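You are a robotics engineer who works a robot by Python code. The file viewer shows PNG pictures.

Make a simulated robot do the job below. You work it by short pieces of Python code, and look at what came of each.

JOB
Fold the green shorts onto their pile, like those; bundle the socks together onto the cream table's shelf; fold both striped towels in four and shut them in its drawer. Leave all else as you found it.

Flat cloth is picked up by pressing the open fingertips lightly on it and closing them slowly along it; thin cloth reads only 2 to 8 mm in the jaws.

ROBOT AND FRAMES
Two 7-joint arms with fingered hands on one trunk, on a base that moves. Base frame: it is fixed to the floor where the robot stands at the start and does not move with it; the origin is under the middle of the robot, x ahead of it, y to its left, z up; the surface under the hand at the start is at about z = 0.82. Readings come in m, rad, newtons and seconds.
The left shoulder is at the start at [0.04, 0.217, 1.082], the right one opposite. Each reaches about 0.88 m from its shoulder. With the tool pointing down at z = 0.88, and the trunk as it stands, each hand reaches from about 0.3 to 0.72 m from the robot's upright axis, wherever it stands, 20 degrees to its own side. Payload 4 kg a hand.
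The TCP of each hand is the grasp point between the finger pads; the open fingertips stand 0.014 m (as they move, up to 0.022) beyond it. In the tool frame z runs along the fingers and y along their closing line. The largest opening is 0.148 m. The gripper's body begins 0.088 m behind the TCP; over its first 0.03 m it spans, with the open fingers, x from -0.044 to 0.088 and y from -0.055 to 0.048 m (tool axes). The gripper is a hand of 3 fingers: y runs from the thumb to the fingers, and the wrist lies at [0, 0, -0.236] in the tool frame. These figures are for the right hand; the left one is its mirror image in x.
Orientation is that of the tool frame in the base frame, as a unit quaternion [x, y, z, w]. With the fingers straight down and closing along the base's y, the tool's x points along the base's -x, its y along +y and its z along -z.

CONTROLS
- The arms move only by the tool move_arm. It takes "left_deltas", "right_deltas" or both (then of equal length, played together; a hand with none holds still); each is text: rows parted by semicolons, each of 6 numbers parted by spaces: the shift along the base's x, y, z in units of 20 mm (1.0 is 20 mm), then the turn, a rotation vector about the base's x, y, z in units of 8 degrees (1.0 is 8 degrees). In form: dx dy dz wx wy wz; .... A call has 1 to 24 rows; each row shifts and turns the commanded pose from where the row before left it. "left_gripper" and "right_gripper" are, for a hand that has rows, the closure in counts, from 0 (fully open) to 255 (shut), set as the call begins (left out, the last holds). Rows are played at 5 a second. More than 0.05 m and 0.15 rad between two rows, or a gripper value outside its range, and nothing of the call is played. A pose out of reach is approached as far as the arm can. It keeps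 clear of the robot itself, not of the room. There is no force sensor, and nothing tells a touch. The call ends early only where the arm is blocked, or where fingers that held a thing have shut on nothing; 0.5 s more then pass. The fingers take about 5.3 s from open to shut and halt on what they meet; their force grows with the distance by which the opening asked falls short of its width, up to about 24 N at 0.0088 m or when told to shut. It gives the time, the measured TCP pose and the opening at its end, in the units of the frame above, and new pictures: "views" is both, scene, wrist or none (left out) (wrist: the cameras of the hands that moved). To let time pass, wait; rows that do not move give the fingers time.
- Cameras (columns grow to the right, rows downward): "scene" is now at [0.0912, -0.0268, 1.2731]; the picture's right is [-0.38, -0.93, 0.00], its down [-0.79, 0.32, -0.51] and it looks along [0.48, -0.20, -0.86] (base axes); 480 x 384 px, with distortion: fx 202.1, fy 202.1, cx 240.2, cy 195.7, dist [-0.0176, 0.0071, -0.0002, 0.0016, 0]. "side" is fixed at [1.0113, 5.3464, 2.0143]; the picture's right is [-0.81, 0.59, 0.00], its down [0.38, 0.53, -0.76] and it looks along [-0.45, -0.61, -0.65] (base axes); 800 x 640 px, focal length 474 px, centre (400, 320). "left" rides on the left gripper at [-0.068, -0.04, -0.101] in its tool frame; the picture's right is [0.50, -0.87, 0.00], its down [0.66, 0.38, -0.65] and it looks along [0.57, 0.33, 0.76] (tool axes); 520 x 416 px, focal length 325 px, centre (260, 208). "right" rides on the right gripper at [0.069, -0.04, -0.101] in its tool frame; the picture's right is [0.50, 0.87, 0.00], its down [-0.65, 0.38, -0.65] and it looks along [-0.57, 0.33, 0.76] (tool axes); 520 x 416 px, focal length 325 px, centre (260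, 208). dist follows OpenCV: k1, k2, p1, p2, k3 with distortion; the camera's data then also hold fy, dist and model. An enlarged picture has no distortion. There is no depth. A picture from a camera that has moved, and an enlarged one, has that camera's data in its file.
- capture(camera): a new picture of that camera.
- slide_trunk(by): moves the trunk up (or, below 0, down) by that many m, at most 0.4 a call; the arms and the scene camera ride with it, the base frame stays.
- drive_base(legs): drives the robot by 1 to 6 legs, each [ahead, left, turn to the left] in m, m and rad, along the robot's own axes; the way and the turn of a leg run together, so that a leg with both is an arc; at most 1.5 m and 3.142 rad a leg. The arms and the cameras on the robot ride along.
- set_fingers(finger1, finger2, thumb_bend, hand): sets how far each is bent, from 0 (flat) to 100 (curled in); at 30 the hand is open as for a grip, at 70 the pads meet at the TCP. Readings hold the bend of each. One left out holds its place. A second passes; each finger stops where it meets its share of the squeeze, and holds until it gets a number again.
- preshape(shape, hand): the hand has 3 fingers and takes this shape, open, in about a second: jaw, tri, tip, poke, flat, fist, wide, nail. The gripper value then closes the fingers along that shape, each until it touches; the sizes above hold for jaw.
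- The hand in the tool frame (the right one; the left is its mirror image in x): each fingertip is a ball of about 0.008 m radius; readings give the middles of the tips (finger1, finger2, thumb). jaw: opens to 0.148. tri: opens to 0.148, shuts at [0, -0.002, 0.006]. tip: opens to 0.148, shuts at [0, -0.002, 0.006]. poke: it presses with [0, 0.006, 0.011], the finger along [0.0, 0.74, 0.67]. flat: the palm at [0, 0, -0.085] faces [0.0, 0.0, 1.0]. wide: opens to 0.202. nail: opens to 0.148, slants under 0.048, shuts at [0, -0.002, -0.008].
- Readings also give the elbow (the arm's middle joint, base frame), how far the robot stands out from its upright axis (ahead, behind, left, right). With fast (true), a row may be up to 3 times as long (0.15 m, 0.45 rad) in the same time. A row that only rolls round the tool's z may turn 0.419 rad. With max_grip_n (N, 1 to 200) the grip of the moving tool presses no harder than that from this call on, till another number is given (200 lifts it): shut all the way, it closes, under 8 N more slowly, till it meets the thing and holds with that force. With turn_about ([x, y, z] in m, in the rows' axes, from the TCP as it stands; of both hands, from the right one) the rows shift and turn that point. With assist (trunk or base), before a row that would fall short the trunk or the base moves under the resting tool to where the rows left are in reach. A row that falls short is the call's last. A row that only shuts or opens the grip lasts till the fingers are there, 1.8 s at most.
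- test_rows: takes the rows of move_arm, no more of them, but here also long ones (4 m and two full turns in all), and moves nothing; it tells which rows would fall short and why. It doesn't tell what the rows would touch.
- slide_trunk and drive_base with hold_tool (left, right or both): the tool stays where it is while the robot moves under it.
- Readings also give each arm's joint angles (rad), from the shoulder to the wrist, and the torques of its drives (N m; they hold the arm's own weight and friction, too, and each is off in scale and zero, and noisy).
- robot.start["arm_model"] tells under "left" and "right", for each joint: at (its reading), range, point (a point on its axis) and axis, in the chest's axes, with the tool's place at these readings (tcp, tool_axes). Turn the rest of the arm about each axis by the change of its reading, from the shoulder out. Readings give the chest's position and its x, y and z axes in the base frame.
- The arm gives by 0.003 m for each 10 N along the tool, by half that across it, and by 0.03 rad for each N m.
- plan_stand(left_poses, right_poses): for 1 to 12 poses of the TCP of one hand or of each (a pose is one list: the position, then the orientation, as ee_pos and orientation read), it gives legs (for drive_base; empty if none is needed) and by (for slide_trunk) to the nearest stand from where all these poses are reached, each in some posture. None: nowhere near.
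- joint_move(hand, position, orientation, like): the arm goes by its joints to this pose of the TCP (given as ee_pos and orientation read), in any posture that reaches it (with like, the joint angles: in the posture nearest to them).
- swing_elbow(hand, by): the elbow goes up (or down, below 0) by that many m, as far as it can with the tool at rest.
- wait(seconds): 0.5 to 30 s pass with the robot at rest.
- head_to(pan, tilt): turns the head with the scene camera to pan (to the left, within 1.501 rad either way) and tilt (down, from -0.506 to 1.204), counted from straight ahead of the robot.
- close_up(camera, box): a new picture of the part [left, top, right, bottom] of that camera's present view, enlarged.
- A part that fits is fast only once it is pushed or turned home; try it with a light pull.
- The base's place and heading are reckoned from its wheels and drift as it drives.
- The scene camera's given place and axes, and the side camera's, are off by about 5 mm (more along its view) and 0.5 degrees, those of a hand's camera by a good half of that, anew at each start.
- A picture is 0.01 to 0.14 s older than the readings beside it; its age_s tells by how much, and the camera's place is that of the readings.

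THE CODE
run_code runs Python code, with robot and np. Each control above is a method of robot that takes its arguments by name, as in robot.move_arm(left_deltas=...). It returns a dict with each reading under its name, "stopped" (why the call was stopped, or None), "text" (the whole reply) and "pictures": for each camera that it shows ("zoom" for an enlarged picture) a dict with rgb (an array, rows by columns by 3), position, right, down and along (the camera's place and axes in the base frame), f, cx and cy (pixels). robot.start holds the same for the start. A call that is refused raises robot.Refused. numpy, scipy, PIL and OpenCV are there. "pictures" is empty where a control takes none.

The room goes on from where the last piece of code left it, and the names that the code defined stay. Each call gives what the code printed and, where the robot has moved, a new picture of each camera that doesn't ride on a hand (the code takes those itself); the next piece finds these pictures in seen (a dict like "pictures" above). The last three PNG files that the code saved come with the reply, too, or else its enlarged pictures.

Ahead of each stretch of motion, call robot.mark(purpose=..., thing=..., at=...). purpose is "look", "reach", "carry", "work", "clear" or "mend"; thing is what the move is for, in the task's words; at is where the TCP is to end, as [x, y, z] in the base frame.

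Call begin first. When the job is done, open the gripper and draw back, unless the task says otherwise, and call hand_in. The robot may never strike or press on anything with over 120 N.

Request:
begin()

```text
The code runs in /workdir/runs/start0.
time: 0.0
left_ee_pos: [0.5219, -0.0063, 0.8407]
left_orientation: [0.0, 1.0, 0.0, 0.0]
left_gripper_width: 0.1479
left_shape: jaw
left_bend: [30.0, 30.0, 30.0]
left_fingertips: [[-0.0713, 0.0414, 0.0063], [0.0719, 0.0411, 0.0059], [-0.0003, -0.0814, 0.0061]]
left_joint angles: [1.644, 0.169, -1.693, 1.443, -2.039, 1.772, -0.855]
left_joint torques: [24.45, 2.06, 6.1, -1.83, -0.12, -0.17, 0.15]
left_elbow: [0.404, 0.249, 1.105]
right_ee_pos: [0.4405, -0.3577, 0.8813]
right_orientation: [0.0, 1.0, -0.001, -0.001]
right_gripper_width: 0.1479
right_shape: jaw
right_bend: [30.0, 30.0, 30.0]
right_fingertips: [[0.0712, 0.0409, 0.0062], [-0.0718, 0.0408, 0.0059], [-0.0003, -0.0822, 0.006]]
right_joint angles: [1.34, -0.387, 1.131, 1.934, 0.606, 2.59, -0.963]
right_joint torques: [18.19, -1.25, -6.03, -0.14, -0.15, -0.13, 0.05]
right_elbow: [0.382, -0.104, 1.014]
trunk travel left (down, up): [-0.251, 0.254]
robot x, y, heading: [-0.0014, 0.0017, -0.001]
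stands out: [0.62, 0.28, 0.31, 0.45]
chest position: [0.0055, -0.0004, 1.0808]
chest axes: [[1.0, 0.0, -0.0051], [0.0, 1.0, 0.0004], [0.0051, -0.0004, 1.0]]
head pan, tilt: [-0.387, 1.026]
at 0 s; pictures: scene, side
```

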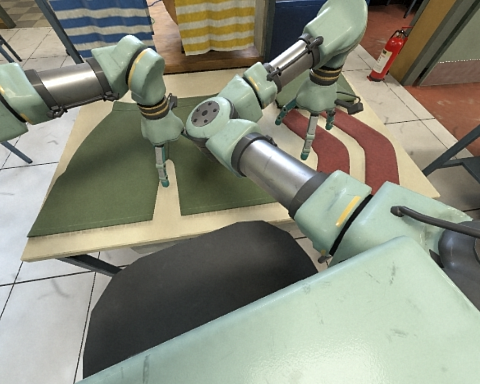

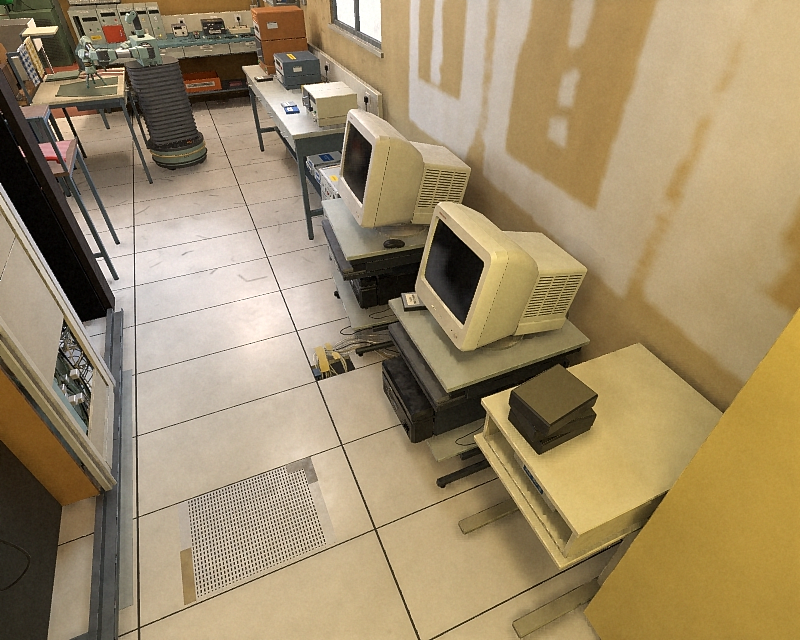

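```python
import os, json
from PIL import Image
print(robot.start.keys())
print(robot.start['arm_model'])
print({k:(v if k!='rgb' else None) for k,v in robot.start['pictures']['scene'].items()})
def save(p,name,scale=1):
    im=Image.fromarray(np.asarray(p['rgb'] if isinstance(p,dict) else p).astype(np.uint8))
    if scale!=1: im=im.resize((int(im.width*scale),int(im.height*scale)),Image.LANCZOS)
    im.save(name)
r=robot.close_up(camera='side',box=[0,0,260,208]); save(r['pictures']['zoom'],'a.png')
r=robot.close_up(camera='side',box=[420,320,800,624]); save(r['pictures']['zoom'],'b.png')
r=robot.close_up(camera='scene',box=[0,0,480,384]); save(r['pictures']['zoom'],'c.png')
print(r['text'])
```

```text
dict_keys(['stopped', 'text', 'time', 'left_ee_pos', 'left_orientation', 'left_gripper_width', 'left_shape', 'left_bend', 'left_fingertips', 'left_joint angles', 'left_joint torques', 'left_elbow', 'right_ee_pos', 'right_orientation', 'right_gripper_width', 'right_shape', 'right_bend', 'right_fingertips', 'right_joint angles', 'right_joint torques', 'right_elbow', 'trunk travel left (down, up)', 'robot x, y, heading', 'stands out', 'chest position', 'chest axes', 'head pan, tilt', 'pictures', 'arm_model'])
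{'left': {'at': [1.64445, 0.16965, -1.69314, 1.44269, -2.03802, 1.77099, -0.85434], 'range': [[-1.15192, 2.96706], [-0.40143, 2.56563], [-2.56563, 2.56563], [0.03491, 2.51327], [-2.86234, 2.86234], [-2.86234, 2.86234], [-3.00197, 3.00197]], 'point': [[0.0345, 0.1468, 0.001], [0.0345, 0.2169, 0.0009], [0.1422, 0.2354, 0.0094], [0.3987, 0.2492, 0.026], [0.454, 0.1737, 0.02], [0.5108, -0.0055, 0.0016], [0.5114, -0.0056, -0.0534]], 'axis': [[0.0, -1.0, 0.0004], [-0.0786, 0.0004, 0.9969], [-0.9826, -0.1689, -0.0774], [0.0575, 0.1199, -0.9911], [-0.3007, 0.9487, 0.0974], [0.5632, 0.6538, 0.5054], [-0.01, 0.0007, 1.0]], 'slides': [False, False, False, False, False, False, False], 'tcp': [0.5132, -0.0057, -0.234], 'tool_axes': [[-1.0, -0.0007, -0.01], [-0.0007, 1.0, -0.0007], [0.01, -0.0007, -1.0]]}, 'right': {'at': [1.33954, -0.38694, 1.13045, 1.93295, 0.60545, 2.58989, -0.96342], 'range': [[-1.15192, 2.96706], [-0.40143, 2.56563], [-2.56563, 2.56563], [0.03491, 2.51327], [-2.86234, 2.86234], [-2.86234, 2.86234], [-3.00197, 3.00197]], 'point': [[0.0345, -0.146, 0.0011], [0.0345, -0.2162, 0.0011], [0.1334, -0.1748, -0.0217], [0.377, -0.1036, -0.0646], [0.4141, -0.1834, -0.0321], [0.4293, -0.3566, 0.0417], [0.4299, -0.3567, -0.0133]], 'axis': [[0.0, -1.0, 0.0004], [-0.2242, -0.0003, -0.9745], [0.9025, 0.3772, -0.2078], [-0.0461, -0.395, -0.9175], [0.0806, -0.917, 0.3907], [0.4982, -0.7123, -0.4944], [0.0093, -0.0017, -1.0]], 'slides': [False, False, False, False, False, False, False], 'tcp': [0.4315, -0.357, -0.194], 'tool_axes': [[-1.0, 0.0007, -0.0093], [0.0007, 1.0, -0.0017], [0.0093, -0.0017, -1.0]]}}
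{'position': array([ 0.0912, -0.0268,  1.2731]), 'right': array([-0.3776, -0.926 ,  0.0016]), 'down': array([-0.7944,  0.3231, -0.5144]), 'along': array([ 0.4758, -0.1955, -0.8576]), 'f': 202.1, 'cx': 240.2, 'cy': 195.7, 'fy': 202.1, 'dist': array([-0.0176,  0.0071, -0.0002,  0.0016,  0.    ]), 'model': 'radial', 'age_s': 0.116, 'rgb': None}
0.99 times; it has an f, cx and cy of its own
at 0 s; pictures: a.png, b.png, c.png
```

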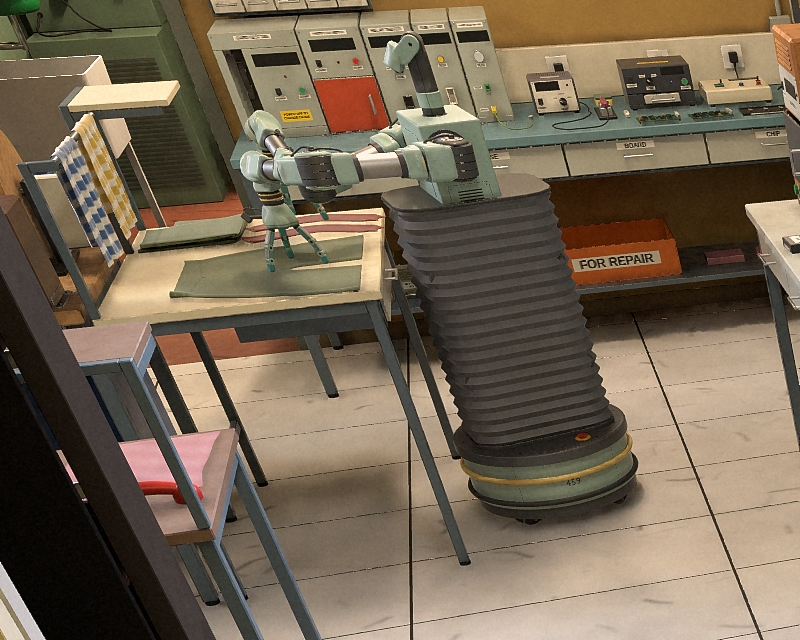

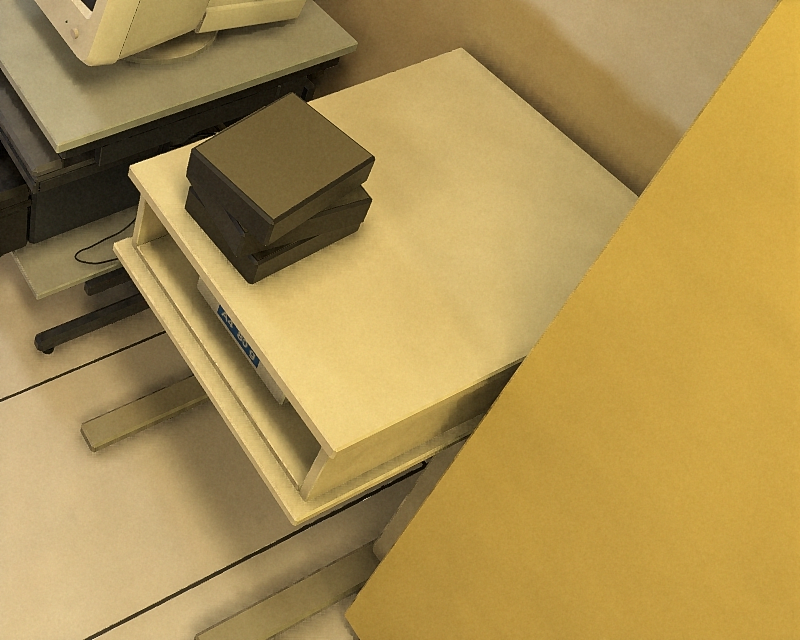

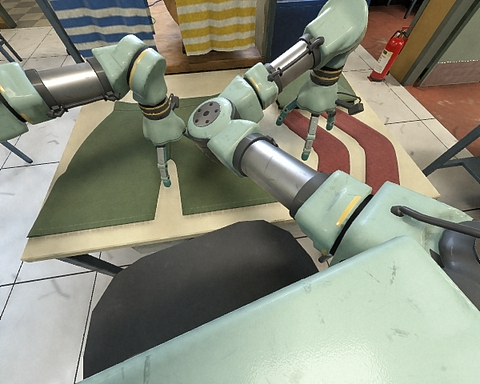

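```python
r=robot.close_up(camera='side',box=[0,10,140,122]); save(r['pictures']['zoom'],'a.png'); side0=r['pictures']['zoom']
r=robot.capture(camera='left'); save(r['pictures']['left'],'b.png',1.5); L0=r['pictures']['left']
r=robot.capture(camera='right'); save(r['pictures']['right'],'c.png',1.5); R0=r['pictures']['right']
```

```text
at 0 s; pictures: a.png, b.png, c.png
```

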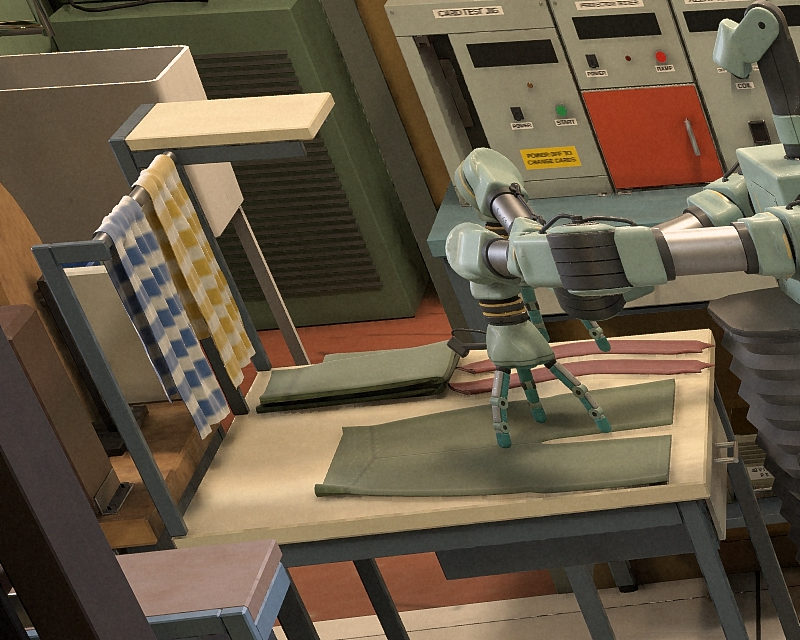

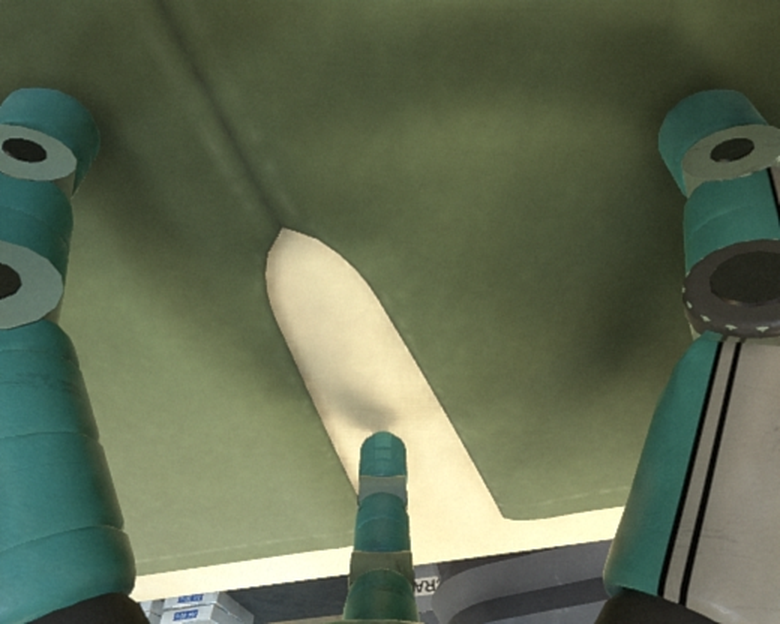

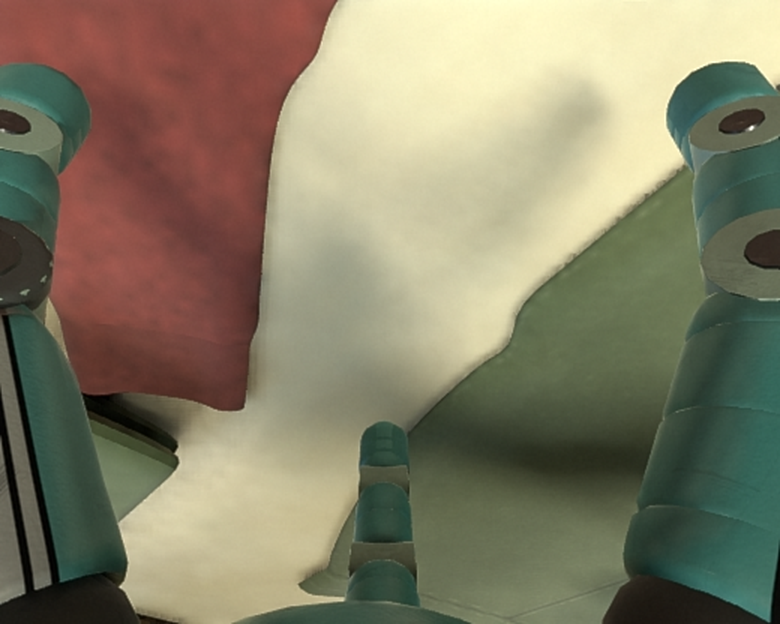

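```python
import cv2
from scipy.spatial.transform import Rotation as Rot
def ray(p,u,v):
    fx=p['f']; fy=p.get('fy',fx)
    if p.get('dist') is not None and np.any(p.get('dist')):
        K=np.array([[fx,0,p['cx']],[0,fy,p['cy']],[0,0,1.]])
        xy=cv2.undistortPoints(np.array([[[u,v]]],float),K,np.array(p['dist'],float))[0,0]
    else: xy=[(u-p['cx'])/fx,(v-p['cy'])/fy]
    d=np.array(p['along'])+xy[0]*np.array(p['right'])+xy[1]*np.array(p['down'])
    return np.array(p['position'],float),d/np.linalg.norm(d)
def bp(p,u,v,z=0.82,ax=2):
    o,d=ray(p,u,v); return o+d*(z-o[ax])/d[ax]
def proj(p,X):
    X=np.atleast_2d(np.array(X,float))-np.array(p['position'])
    c=np.stack([X@np.array(p['right']),X@np.array(p['down']),X@np.array(p['along'])],1)
    x=c[:,0]/c[:,2]; y=c[:,1]/c[:,2]
    if p.get('dist') is not None:
        k1,k2,p1,p2,k3=p['dist']; r2=x*x+y*y; g=1+k1*r2+k2*r2**2+k3*r2**3
        x,y=x*g+2*p1*x*y+p2*(r2+2*x*x), y*g+p1*(r2+2*y*y)+2*p2*x*y
    return np.stack([p['f']*x+p['cx'],p.get('fy',p['f'])*y+p['cy']],1)
def tri(*obs):
    A=np.zeros((3,3));b=np.zeros(3); rs=[]
    for p,u,v in obs:
        o,d=ray(p,u,v); M=np.eye(3)-np.outer(d,d); A+=M;b+=M@o; rs.append((o,M))
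    X=np.linalg.solve(A,b); return X,[round(float(np.linalg.norm(M@(X-o))),4) for o,M in rs]
np.set_printoptions(precision=4,suppress=True)
S0=robot.start['pictures']['scene']
robot.mark(purpose='look',thing='table, rail and shelf',at=[0.5219,-0.0063,0.8407])
r=robot.head_to(pan=-0.15,tilt=0.55); S1=r['pictures']['scene']; save(S1,'a.png',2)
for uv in [(21,260),(440,197),(363,67),(28,237),(153,220),(181,214)]: print(uv,bp(S0,*uv))
```

```text
(21, 260) [0.372  0.3841 0.82  ]
(440, 197) [ 0.1413 -0.6141  0.82  ]
(363, 67) [ 0.7403 -0.8597  0.82  ]
(28, 237) [0.426  0.3765 0.82  ]
(153, 220) [0.3588 0.0939 0.82  ]
(181, 214) [0.3489 0.0262 0.82  ]
at 1 s; pictures: scene, side, a.png
```

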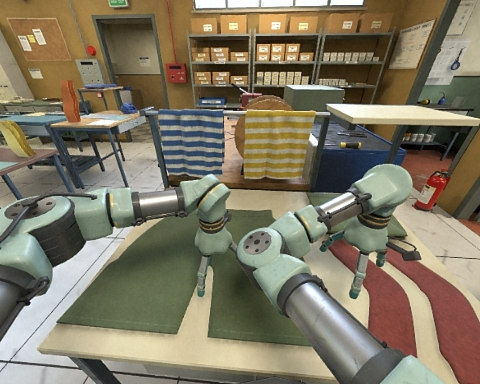

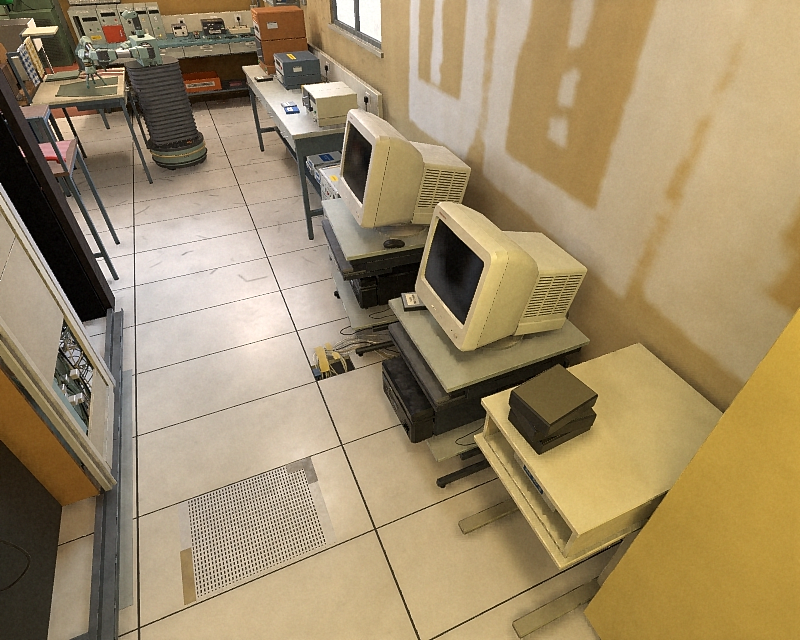

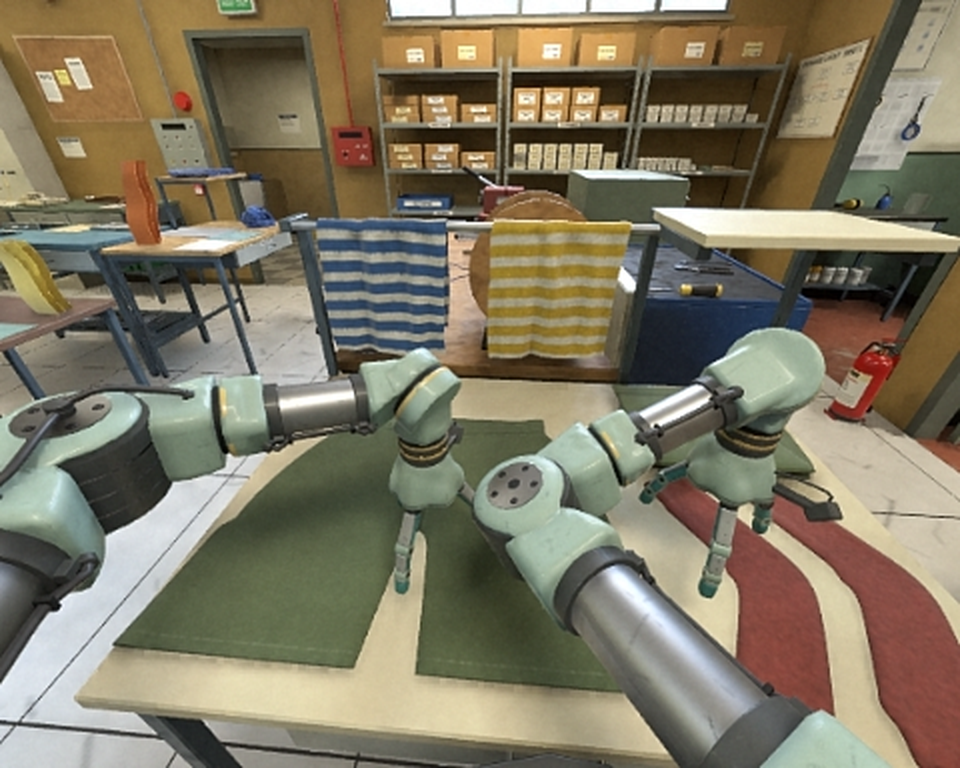

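```python
r=robot.close_up(camera='side',box=[36,55,96,103]); save(r['pictures']['zoom'],'a.png'); print(r['text'])
r=robot.close_up(camera='scene',box=[280,160,440,288]); save(r['pictures']['zoom'],'b.png',2)
r=robot.close_up(camera='scene',box=[130,80,340,248]); save(r['pictures']['zoom'],'c.png',2); Zrail=r['pictures']['zoom']
```

```text
13.33 times; it has an f, cx and cy of its own
at 1 s; pictures: a.png, b.png, c.png
```

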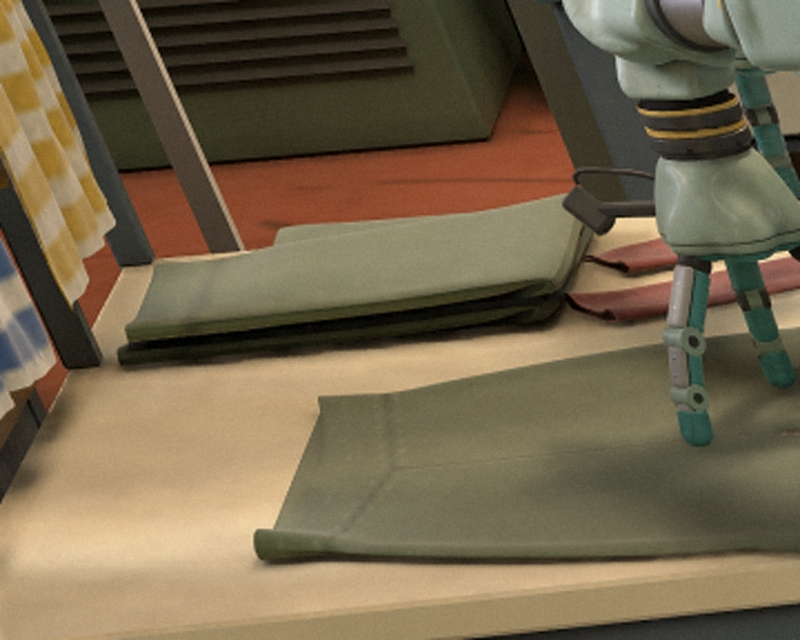

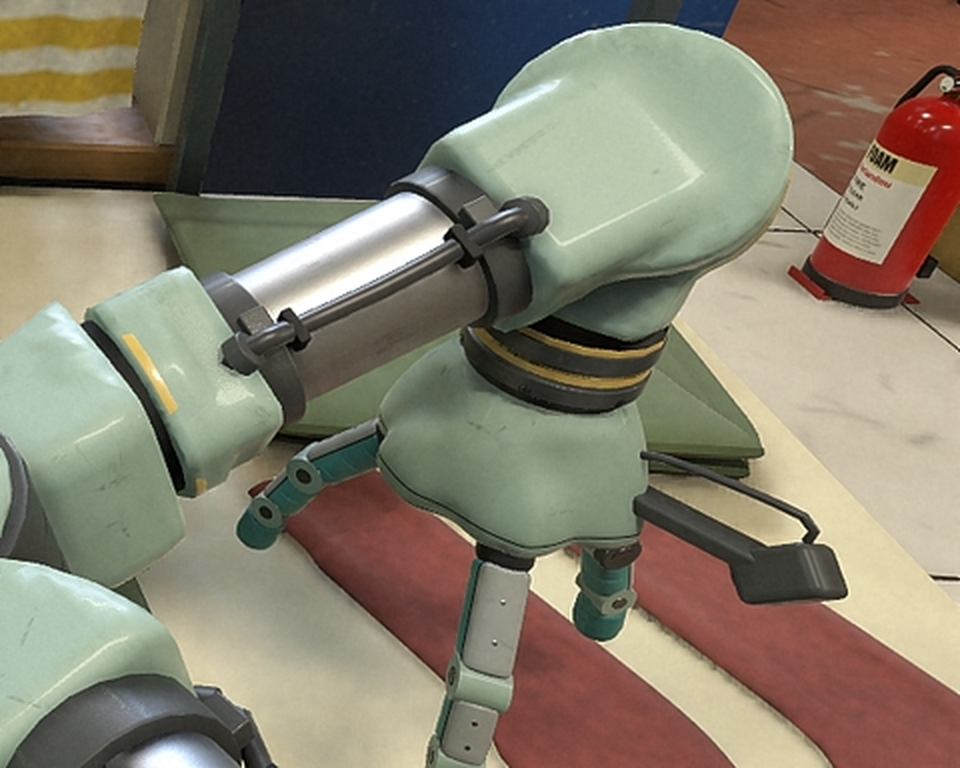

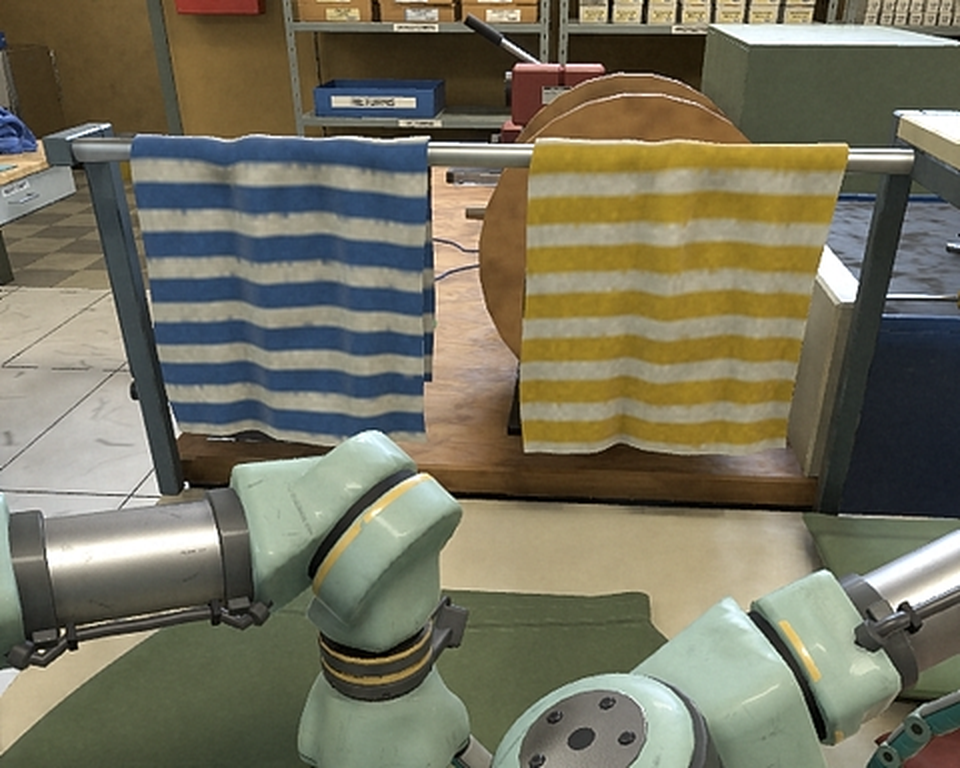

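```python
AM=robot.start['arm_model']
def fk(h,q,pts=False):
    m=AM[h]; R=np.eye(3); t=np.zeros(3); P=[]
    for i in range(7):
        a=np.array(m['axis'][i]); a=a/np.linalg.norm(a); p=np.array(m['point'][i])
        P.append(R@p+t)
        Ri=Rot.from_rotvec(a*(q[i]-m['at'][i])).as_matrix()
        t=R@(p-Ri@p)+t; R=R@Ri
    T=R@np.array(m['tcp'])+t; A=R@np.array(m['tool_axes']).T
    return (T,A,np.array(P)) if pts else (T,A)
for h in ['left','right']:
    T,A,P=fk(h,robot.start[h+'_joint angles'],True); print(T,A,P,sep='\n')
    print(np.linalg.norm(P[3]-P[1]),np.linalg.norm(P[5]-P[3]))
    print(fk(h,np.zeros(7),True))
for uv in [(76/2,703/2),(115/2,645/2),(355/2,668/2),(416/2,674/2),(542/2,420/2),(615/2,385/2),(815/2,472/2)]: print(uv,bp(S1,*uv))
print(tri((S0,21,260),(S1,38,351.5)))
print(tri((S1,38,351.5),(side0,709,487)))
print(tri((S1,57.5,322.5),(side0,668,484)))
print(tri((S1,177.5,334),(side0,671,436)))
print(tri((S1,208,337),(side0,672,424)))
print(tri((S1,271,210),(side0,343,427)))
print(tri((S1,307.5,192.5),(side0,259,399)))
for z in (0.9,0.93,0.96): print(bp(S0,250,221,z),bp(S0,88,320,z))
```

```text
[ 0.5129 -0.0059 -0.2342]
[[-1.      0.0005  0.0098]
 [ 0.0005  1.      0.0001]
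 [-0.0098  0.0001 -1.    ]]
[[ 0.0345  0.1468  0.001 ]
 [ 0.0345  0.2169  0.0009]
 [ 0.1422  0.2353  0.0094]
 [ 0.3987  0.249   0.0258]
 [ 0.454   0.1734  0.0198]
 [ 0.5106 -0.0058  0.0014]
 [ 0.5112 -0.0059 -0.0536]]
0.3664900273530712 0.27934541364666865
(array([ 0.0388,  0.2166, -0.8776]), array([[ 0.0001,  1.    ,  0.0051],
       [ 1.0001, -0.0001, -0.0003],
       [-0.0003,  0.0051, -1.    ]]), array([[ 0.0345,  0.1468,  0.001 ],
       [ 0.0344,  0.2169,  0.001 ],
       [ 0.035 ,  0.2168, -0.1086],
       [ 0.0663,  0.2168, -0.3641],
       [ 0.0367,  0.2167, -0.4531],
       [ 0.0377,  0.2166, -0.642 ],
       [ 0.0379,  0.2166, -0.697 ]]))
[ 0.4315 -0.357  -0.1939]
[[-1.      0.002   0.0105]
 [ 0.002   1.     -0.0011]
 [-0.0105 -0.0011 -1.    ]]
[[ 0.0345 -0.146   0.0011]
 [ 0.0345 -0.2162  0.0011]
 [ 0.1334 -0.1748 -0.0217]
 [ 0.377  -0.1036 -0.0645]
 [ 0.414  -0.1834 -0.032 ]
 [ 0.429  -0.3567  0.0418]
 [ 0.4297 -0.3568 -0.0132]]
0.3664716906043717 0.27936352635649536
(array([ 0.0391, -0.2165, -0.8776]), array([[-0.    ,  1.    ,  0.0051],
       [ 1.    ,  0.    , -0.0005],
       [-0.0005,  0.0051, -1.    ]]), array([[ 0.0345, -0.146 ,  0.0011],
       [ 0.0345, -0.2162,  0.0011],
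       [ 0.035 , -0.2162, -0.1085],
       [ 0.0664, -0.2163, -0.364 ],
       [ 0.0368, -0.2163, -0.453 ],
       [ 0.0378, -0.2164, -0.6419],
       [ 0.0381, -0.2165, -0.6969]]))
(38.0, 351.5) [0.36   0.3743 0.82  ]
(57.5, 322.5) [0.4161 0.3694 0.82  ]
(177.5, 334.0) [0.3518 0.091  0.82  ]
(208.0, 337.0) [0.3361 0.0244 0.82  ]
(271.0, 210.0) [ 0.7744 -0.242   0.82  ]
(307.5, 192.5) [ 0.8862 -0.4528  0.82  ]
(407.5, 236.0) [ 0.5515 -0.6737  0.82  ]
(array([0.3165, 0.3035, 0.9092]), [0.0004, 0.0004])
(array([0.3626, 0.384 , 0.8075]), [0.0033, 0.0033])
(array([0.4141, 0.3711, 0.8174]), [0.0031, 0.0031])
(array([0.351 , 0.092 , 0.8165]), [0.0022, 0.0022])
(array([0.3349, 0.0249, 0.8178]), [0.0021, 0.0021])
(array([ 0.7643, -0.2385,  0.8248]), [0.0022, 0.0022])
(array([ 0.8522, -0.4335,  0.8395]), [0.0019, 0.0019])
[ 0.2361 -0.1077  0.9   ] [0.1764 0.1991 0.9   ]
[ 0.2244 -0.1012  0.93  ] [0.1695 0.1809 0.93  ]
[ 0.2128 -0.0947  0.96  ] [0.1627 0.1627 0.96  ]
at 1 s; pictures: none, as the robot has not moved
```

```python
r=robot.close_up(camera='right',box=[30,250,150,346]); save(r['pictures']['zoom'],'a.png',1.6)
r=robot.close_up(camera='side',box=[66,65,86,81]); im=r['pictures']['zoom']['rgb']; save((255*(im/255.)**0.6),'b.png')
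r=robot.close_up(camera='side',box=[42,68,62,84]); im=r['pictures']['zoom']['rgb']; save((255*(im/255.)**0.6),'c.png')
```

```text
at 1 s; pictures: a.png, b.png, c.png
```

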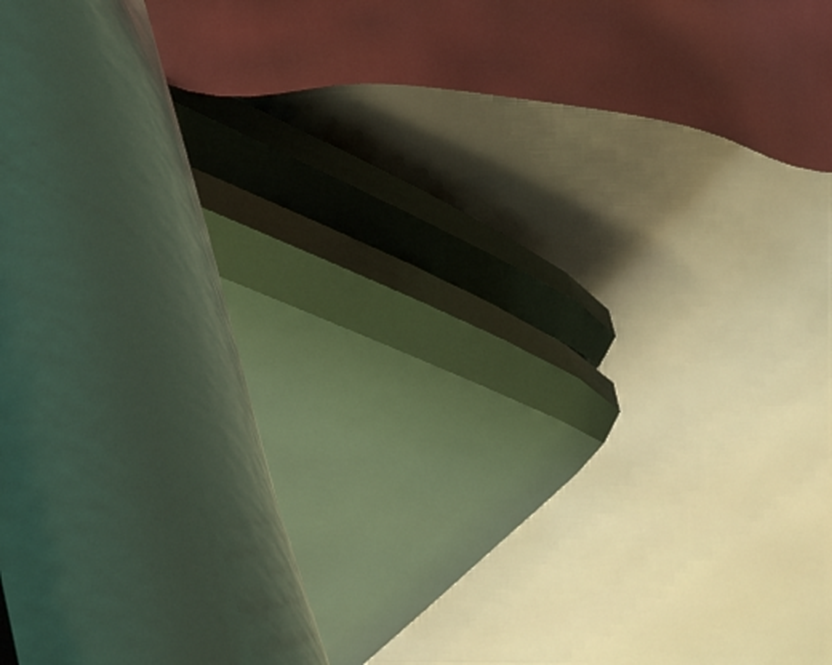

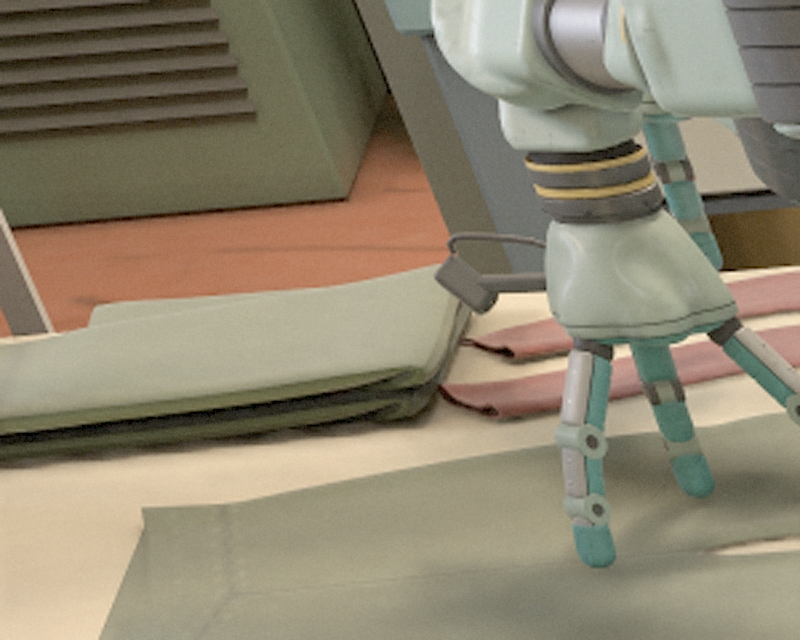

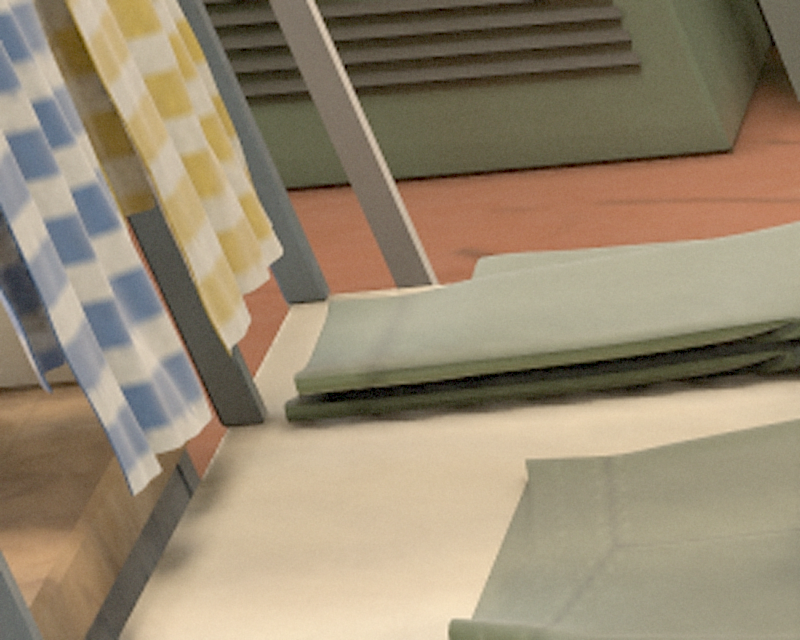

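```python
ZT=0.817
for n,uv in dict(FLc=(709,487),FRc=(709,329),BLc=(174,541),BRc=(258,371),wl=(318,490),wr=(343,427),hl=(668,484),hr=(674,379),hil=(671,436),hir=(672,424)).items(): print(n,bp(side0,*uv,ZT))
pts=[bp(S1,38,351.5,ZT),bp(S0,21,260,ZT),bp(S0,440,197,ZT),bp(S0,363,67,ZT)]
print(pts)
a=pts[1]-pts[2]; TH=np.arctan2(a[1],a[0])-np.pi/2; print(np.degrees(TH))
O=np.array([0.365,0.380,0]); 
def setT(o,th):
    global O,TH,U,V,RT
    O=np.array([o[0],o[1],0.]);TH=th;U=np.array([np.cos(th),np.sin(th),0]);V=np.array([-np.sin(th),np.cos(th),0]);RT=np.stack([U,V,[0,0,1]],1)
setT(O,TH)
def W(u,v,z=None): return O+U*u+V*v+np.array([0,0,ZT if z is None else z])
def T_(X): return RT.T@(np.array(X)-O)
def topview(p,z=None,u=(-0.1,0.8),v=(0.1,-1.1),res=0.00125,grid=True,name=None):
    z=ZT if z is None else z
    us=np.arange(u[1],u[0],-res); vs=np.arange(v[0],v[1],-res)
    UU,VV=np.meshgrid(us,vs,indexing='ij')
    X=O+UU.reshape(-1,1)*U+VV.reshape(-1,1)*V+np.array([0,0,z])
    px=proj(p,X).reshape(UU.shape+(2,)).astype(np.float32)
    behind=((X-np.array(p['position']))@np.array(p['along'])<0.02).reshape(UU.shape); px[behind]=-10
    im=cv2.remap(np.ascontiguousarray(p['rgb']).astype(np.uint8),px[...,0],px[...,1],cv2.INTER_CUBIC)
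    if grid:
        ov=im.copy(); st=0.1 if res>0.0008 else 0.05
        for g in np.arange(np.ceil(u[0]/st)*st,u[1],st):
            y=int(round((u[1]-g)/res)); cv2.line(ov,(0,y),(im.shape[1],y),(0,255,255),1); cv2.putText(im,'%.2f'%g,(2,y-2),0,0.4,(255,0,255),1); cv2.putText(ov,'%.2f'%g,(2,y-2),0,0.4,(255,0,255),1)
        for g in np.arange(np.ceil(v[1]/st)*st,v[0],st):
            x=int(round((v[0]-g)/res)); cv2.line(ov,(x,0),(x,im.shape[0]),(0,255,255),1); cv2.putText(im,'%.2f'%g,(x+2,12),0,0.4,(255,0,255),1); cv2.putText(ov,'%.2f'%g,(x+2,12),0,0.4,(255,0,255),1)
        im=cv2.addWeighted(im,0.7,ov,0.3,0)
    if name: save(im,name)
    return im
topview(S0,name='a.png');topview(S1,name='b.png');topview(side0,name='c.png');
```

```text
FLc [0.3652 0.4279 0.817 ]
FRc [ 0.1427 -0.5926  0.817 ]
BLc [1.0463 0.2574 0.817 ]
BRc [ 0.8268 -0.7382  0.817 ]
wl [0.8436 0.0978 0.817 ]
wr [ 0.7619 -0.2662  0.817 ]
hl [0.4117 0.3749 0.817 ]
hr [ 0.2687 -0.2672  0.817 ]
hil [0.3497 0.0984 0.817 ]
hir [0.333  0.0253 0.817 ]
[array([0.3615, 0.3766, 0.817 ]), array([0.3738, 0.3868, 0.817 ]), array([ 0.1416, -0.618 ,  0.817 ]), array([ 0.7446, -0.8652,  0.817 ])]
-13.010920213241144
at 1 s; pictures: a.png, b.png, c.png
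```

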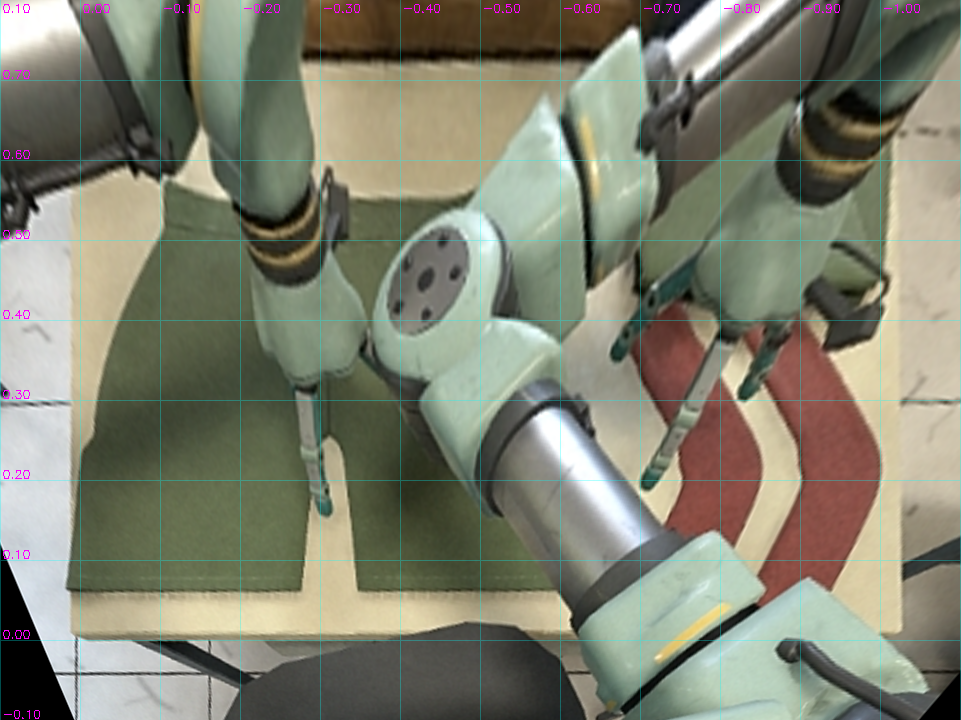

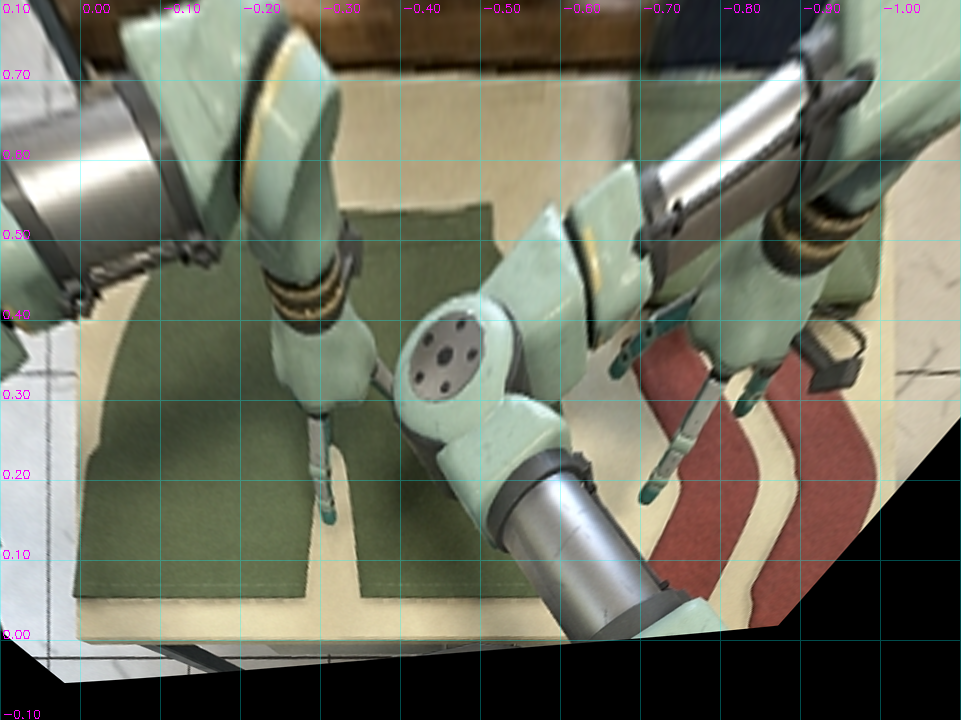

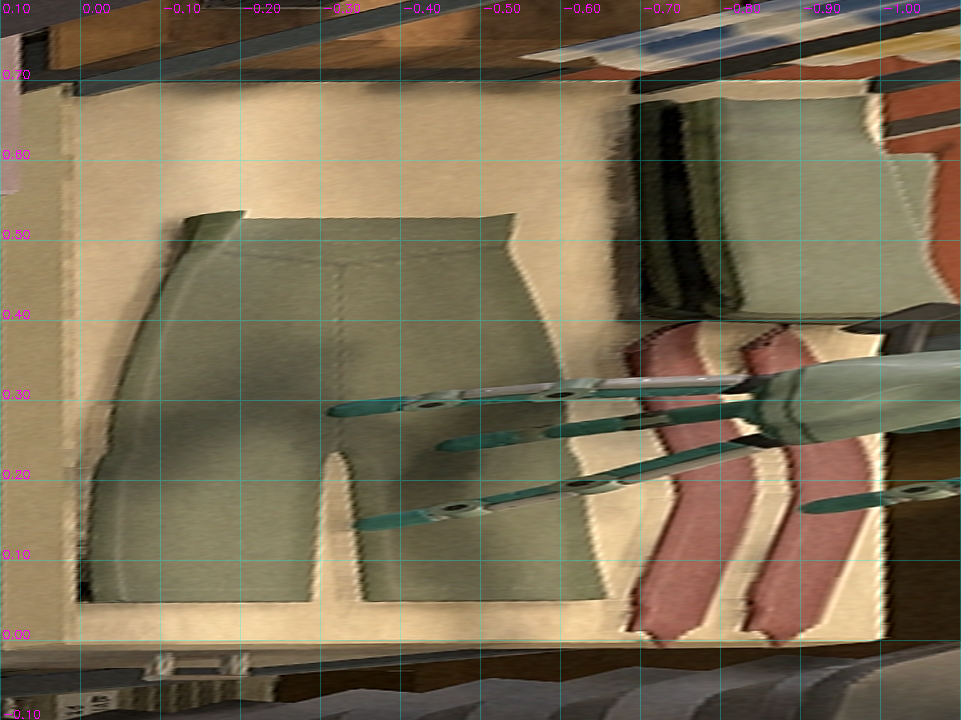

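```python
r=robot.close_up(camera='scene',box=[310,80,480,216]); Zs=r['pictures']['zoom']; save(Zs,'a.png',2)
r=robot.close_up(camera='side',box=[0,20,80,84]); side1=r['pictures']['zoom']; save(side1,'b.png')
r=robot.close_up(camera='side',box=[90,60,170,124]); side2=r['pictures']['zoom']; save(side2,'c.png')
```

```text
at 1 s; pictures: a.png, b.png, c.png
```

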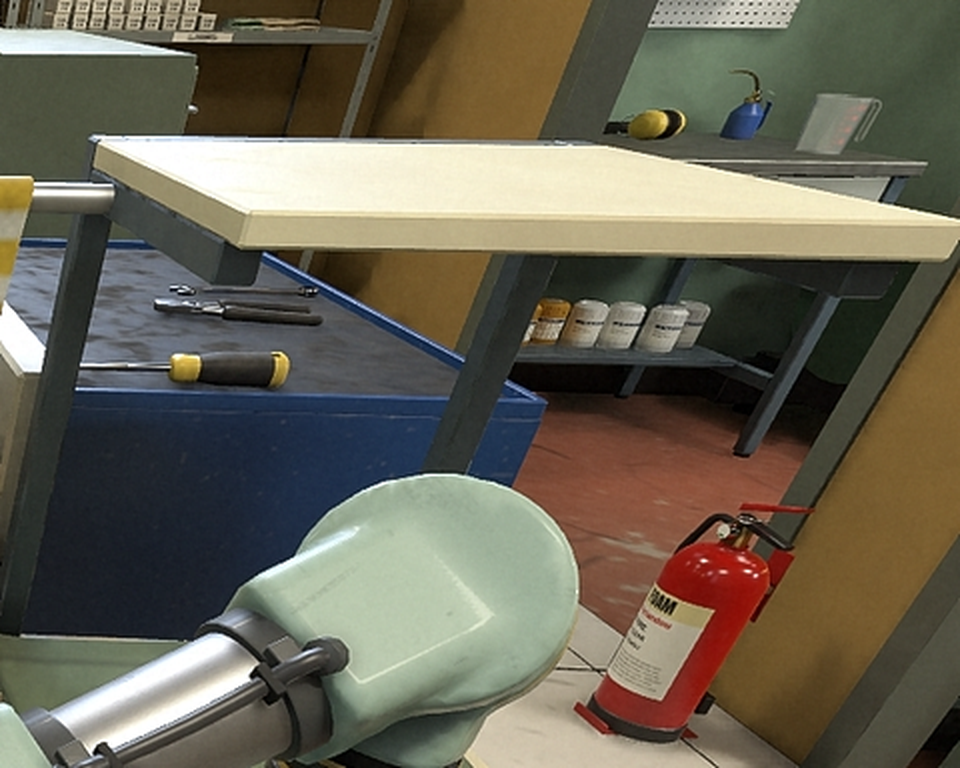

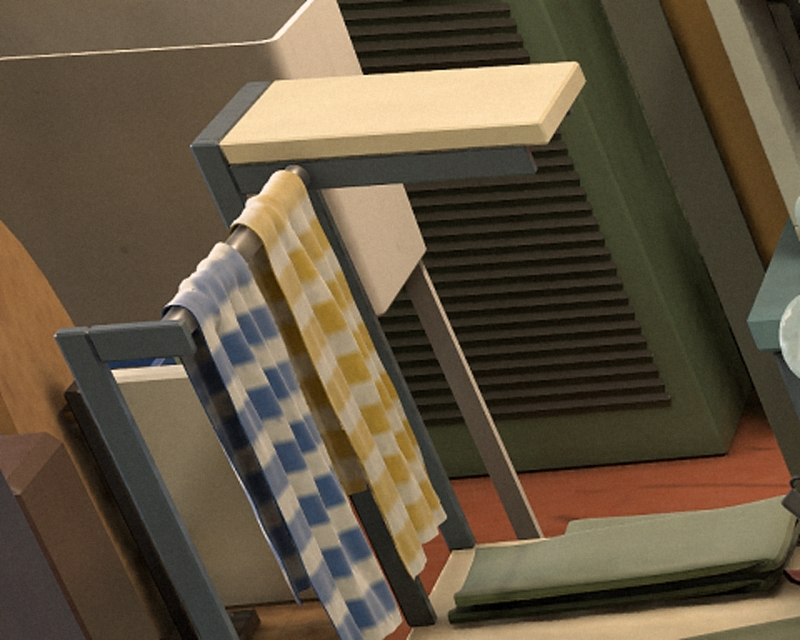

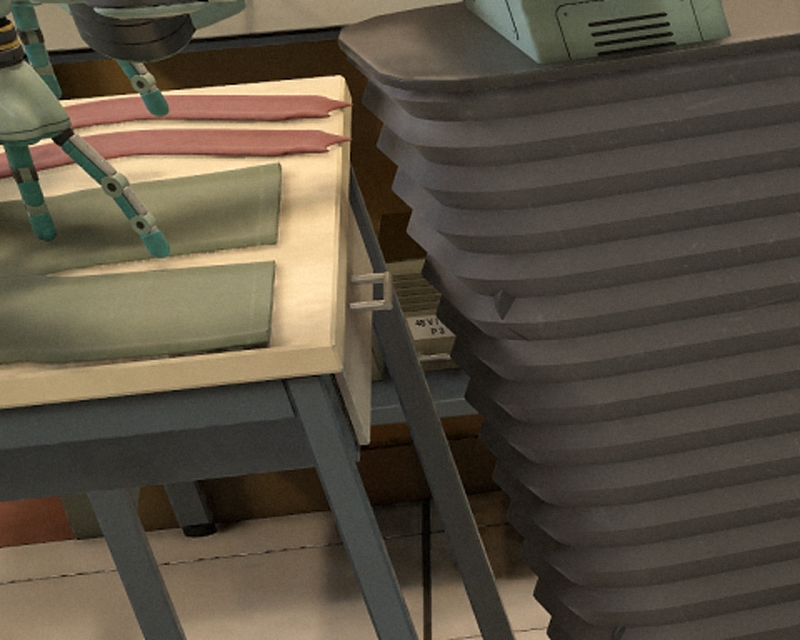

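```python
def tt(n,*o):
    X,e=tri(*o); print(n,T_(X),e); return X
tt('shelf FL top',(Zs,247/2,211/2),(side1,541,125))
tt('shelf BL top',(Zs,100/2,140/2),(side1,220,145))
tt('shelf FR top',(Zs,965/2,218/2),(side1,578,62))
tt('shelf BR top',(Zs,600/2,146/2),(side1,275,81))
tt('bracket front bottom',(Zs,218/2,284/2),(side1,536,174))
tt('rail left end',(Zrail,73/2,152/2),(side1,178,320))
tt('rail right end',(Zs,112/2,198/2),(side1,298,176))
tt('yellow FR bottom',(Zrail,787/2,447/2),(side1,446,520))
tt('yellow FL bottom',(Zrail,524/2,452/2),(side1,415,577))
tt('blue FL bottom',(Zrail,180/2,431/2),(side0,201,439))
tt('blue FR bottom',(Zrail,427/2,441/2),(side0,229,409))
print('handle', [T_(bp(side2,388,307,z)) for z in (0.72,0.74,0.76,0.78)], [T_(bp(side2,388,274,z)) for z in (0.72,0.74,0.76,0.78)])
print('platform tip',[T_(bp(side2,338,35,z)) for z in (0.88,0.9,0.92,0.94)])
print('robot',T_([0,0,0]))
for z in (0.88,0.9,0.92):
    print(z,[bp(S0,*uv,z)[:2].round(3).tolist() for uv in [(84,375),(90,315),(110,282),(150,255),(200,235),(245,221),(265,222),(292,236),(318,272)]])
```

```text
shelf FL top [ 0.4353 -0.6956  1.2043] [0.004, 0.004]
shelf BL top [ 0.6819 -0.6977  1.2042] [0.0031, 0.0031]
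shelf FR top [ 0.4356 -1.0101  1.2065] [0.0035, 0.0035]
shelf BR top [ 0.681  -1.0088  1.2052] [0.0019, 0.0019]
bracket front bottom [ 0.4556 -0.7005  1.1663] [0.0034, 0.0034]
rail left end [ 0.6217 -0.0228  1.1818] [0.0024, 0.0024]
rail right end [ 0.6348 -0.6981  1.1768] [0.0027, 0.0027]
yellow FR bottom [ 0.631  -0.6411  0.9185] [0.0094, 0.0094]
yellow FL bottom [ 0.6208 -0.3966  0.9176] [0.0013, 0.0013]
blue FL bottom [ 0.6245 -0.0625  0.9243] [0.0019, 0.0019]
blue FR bottom [ 0.6273 -0.3022  0.9147] [0.0082, 0.0082]
handle [array([-0.0114, -0.4966,  0.72  ]), array([-0.0187, -0.4119,  0.74  ]), array([-0.0261, -0.3272,  0.76  ]), array([-0.0335, -0.2425,  0.78  ])] [array([-0.0106, -0.6188,  0.72  ]), array([-0.018 , -0.5323,  0.74  ]), array([-0.0254, -0.4457,  0.76  ]), array([-0.0328, -0.3591,  0.78  ])]
platform tip [array([-0.0188, -0.8604,  0.88  ]), array([-0.0271, -0.7574,  0.9   ]), array([-0.0354, -0.6543,  0.92  ]), array([-0.0437, -0.5512,  0.94  ])]
robot [-0.2701 -0.4524  0.    ]
0.88 [[0.108, 0.218], [0.187, 0.208], [0.229, 0.172], [0.251, 0.096], [0.254, -0.005], [0.248, -0.102], [0.23, -0.14], [0.181, -0.178], [0.102, -0.188]]
0.9 [[0.108, 0.205], [0.183, 0.196], [0.222, 0.162], [0.243, 0.09], [0.246, -0.006], [0.24, -0.098], [0.223, -0.135], [0.177, -0.17], [0.102, -0.179]]
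0.92 [[0.107, 0.193], [0.178, 0.184], [0.215, 0.152], [0.235, 0.084], [0.237, -0.008], [0.232, -0.095], [0.216, -0.129], [0.172, -0.162], [0.101, -0.171]]
at 1 s; pictures: none, as the robot has not moved
```

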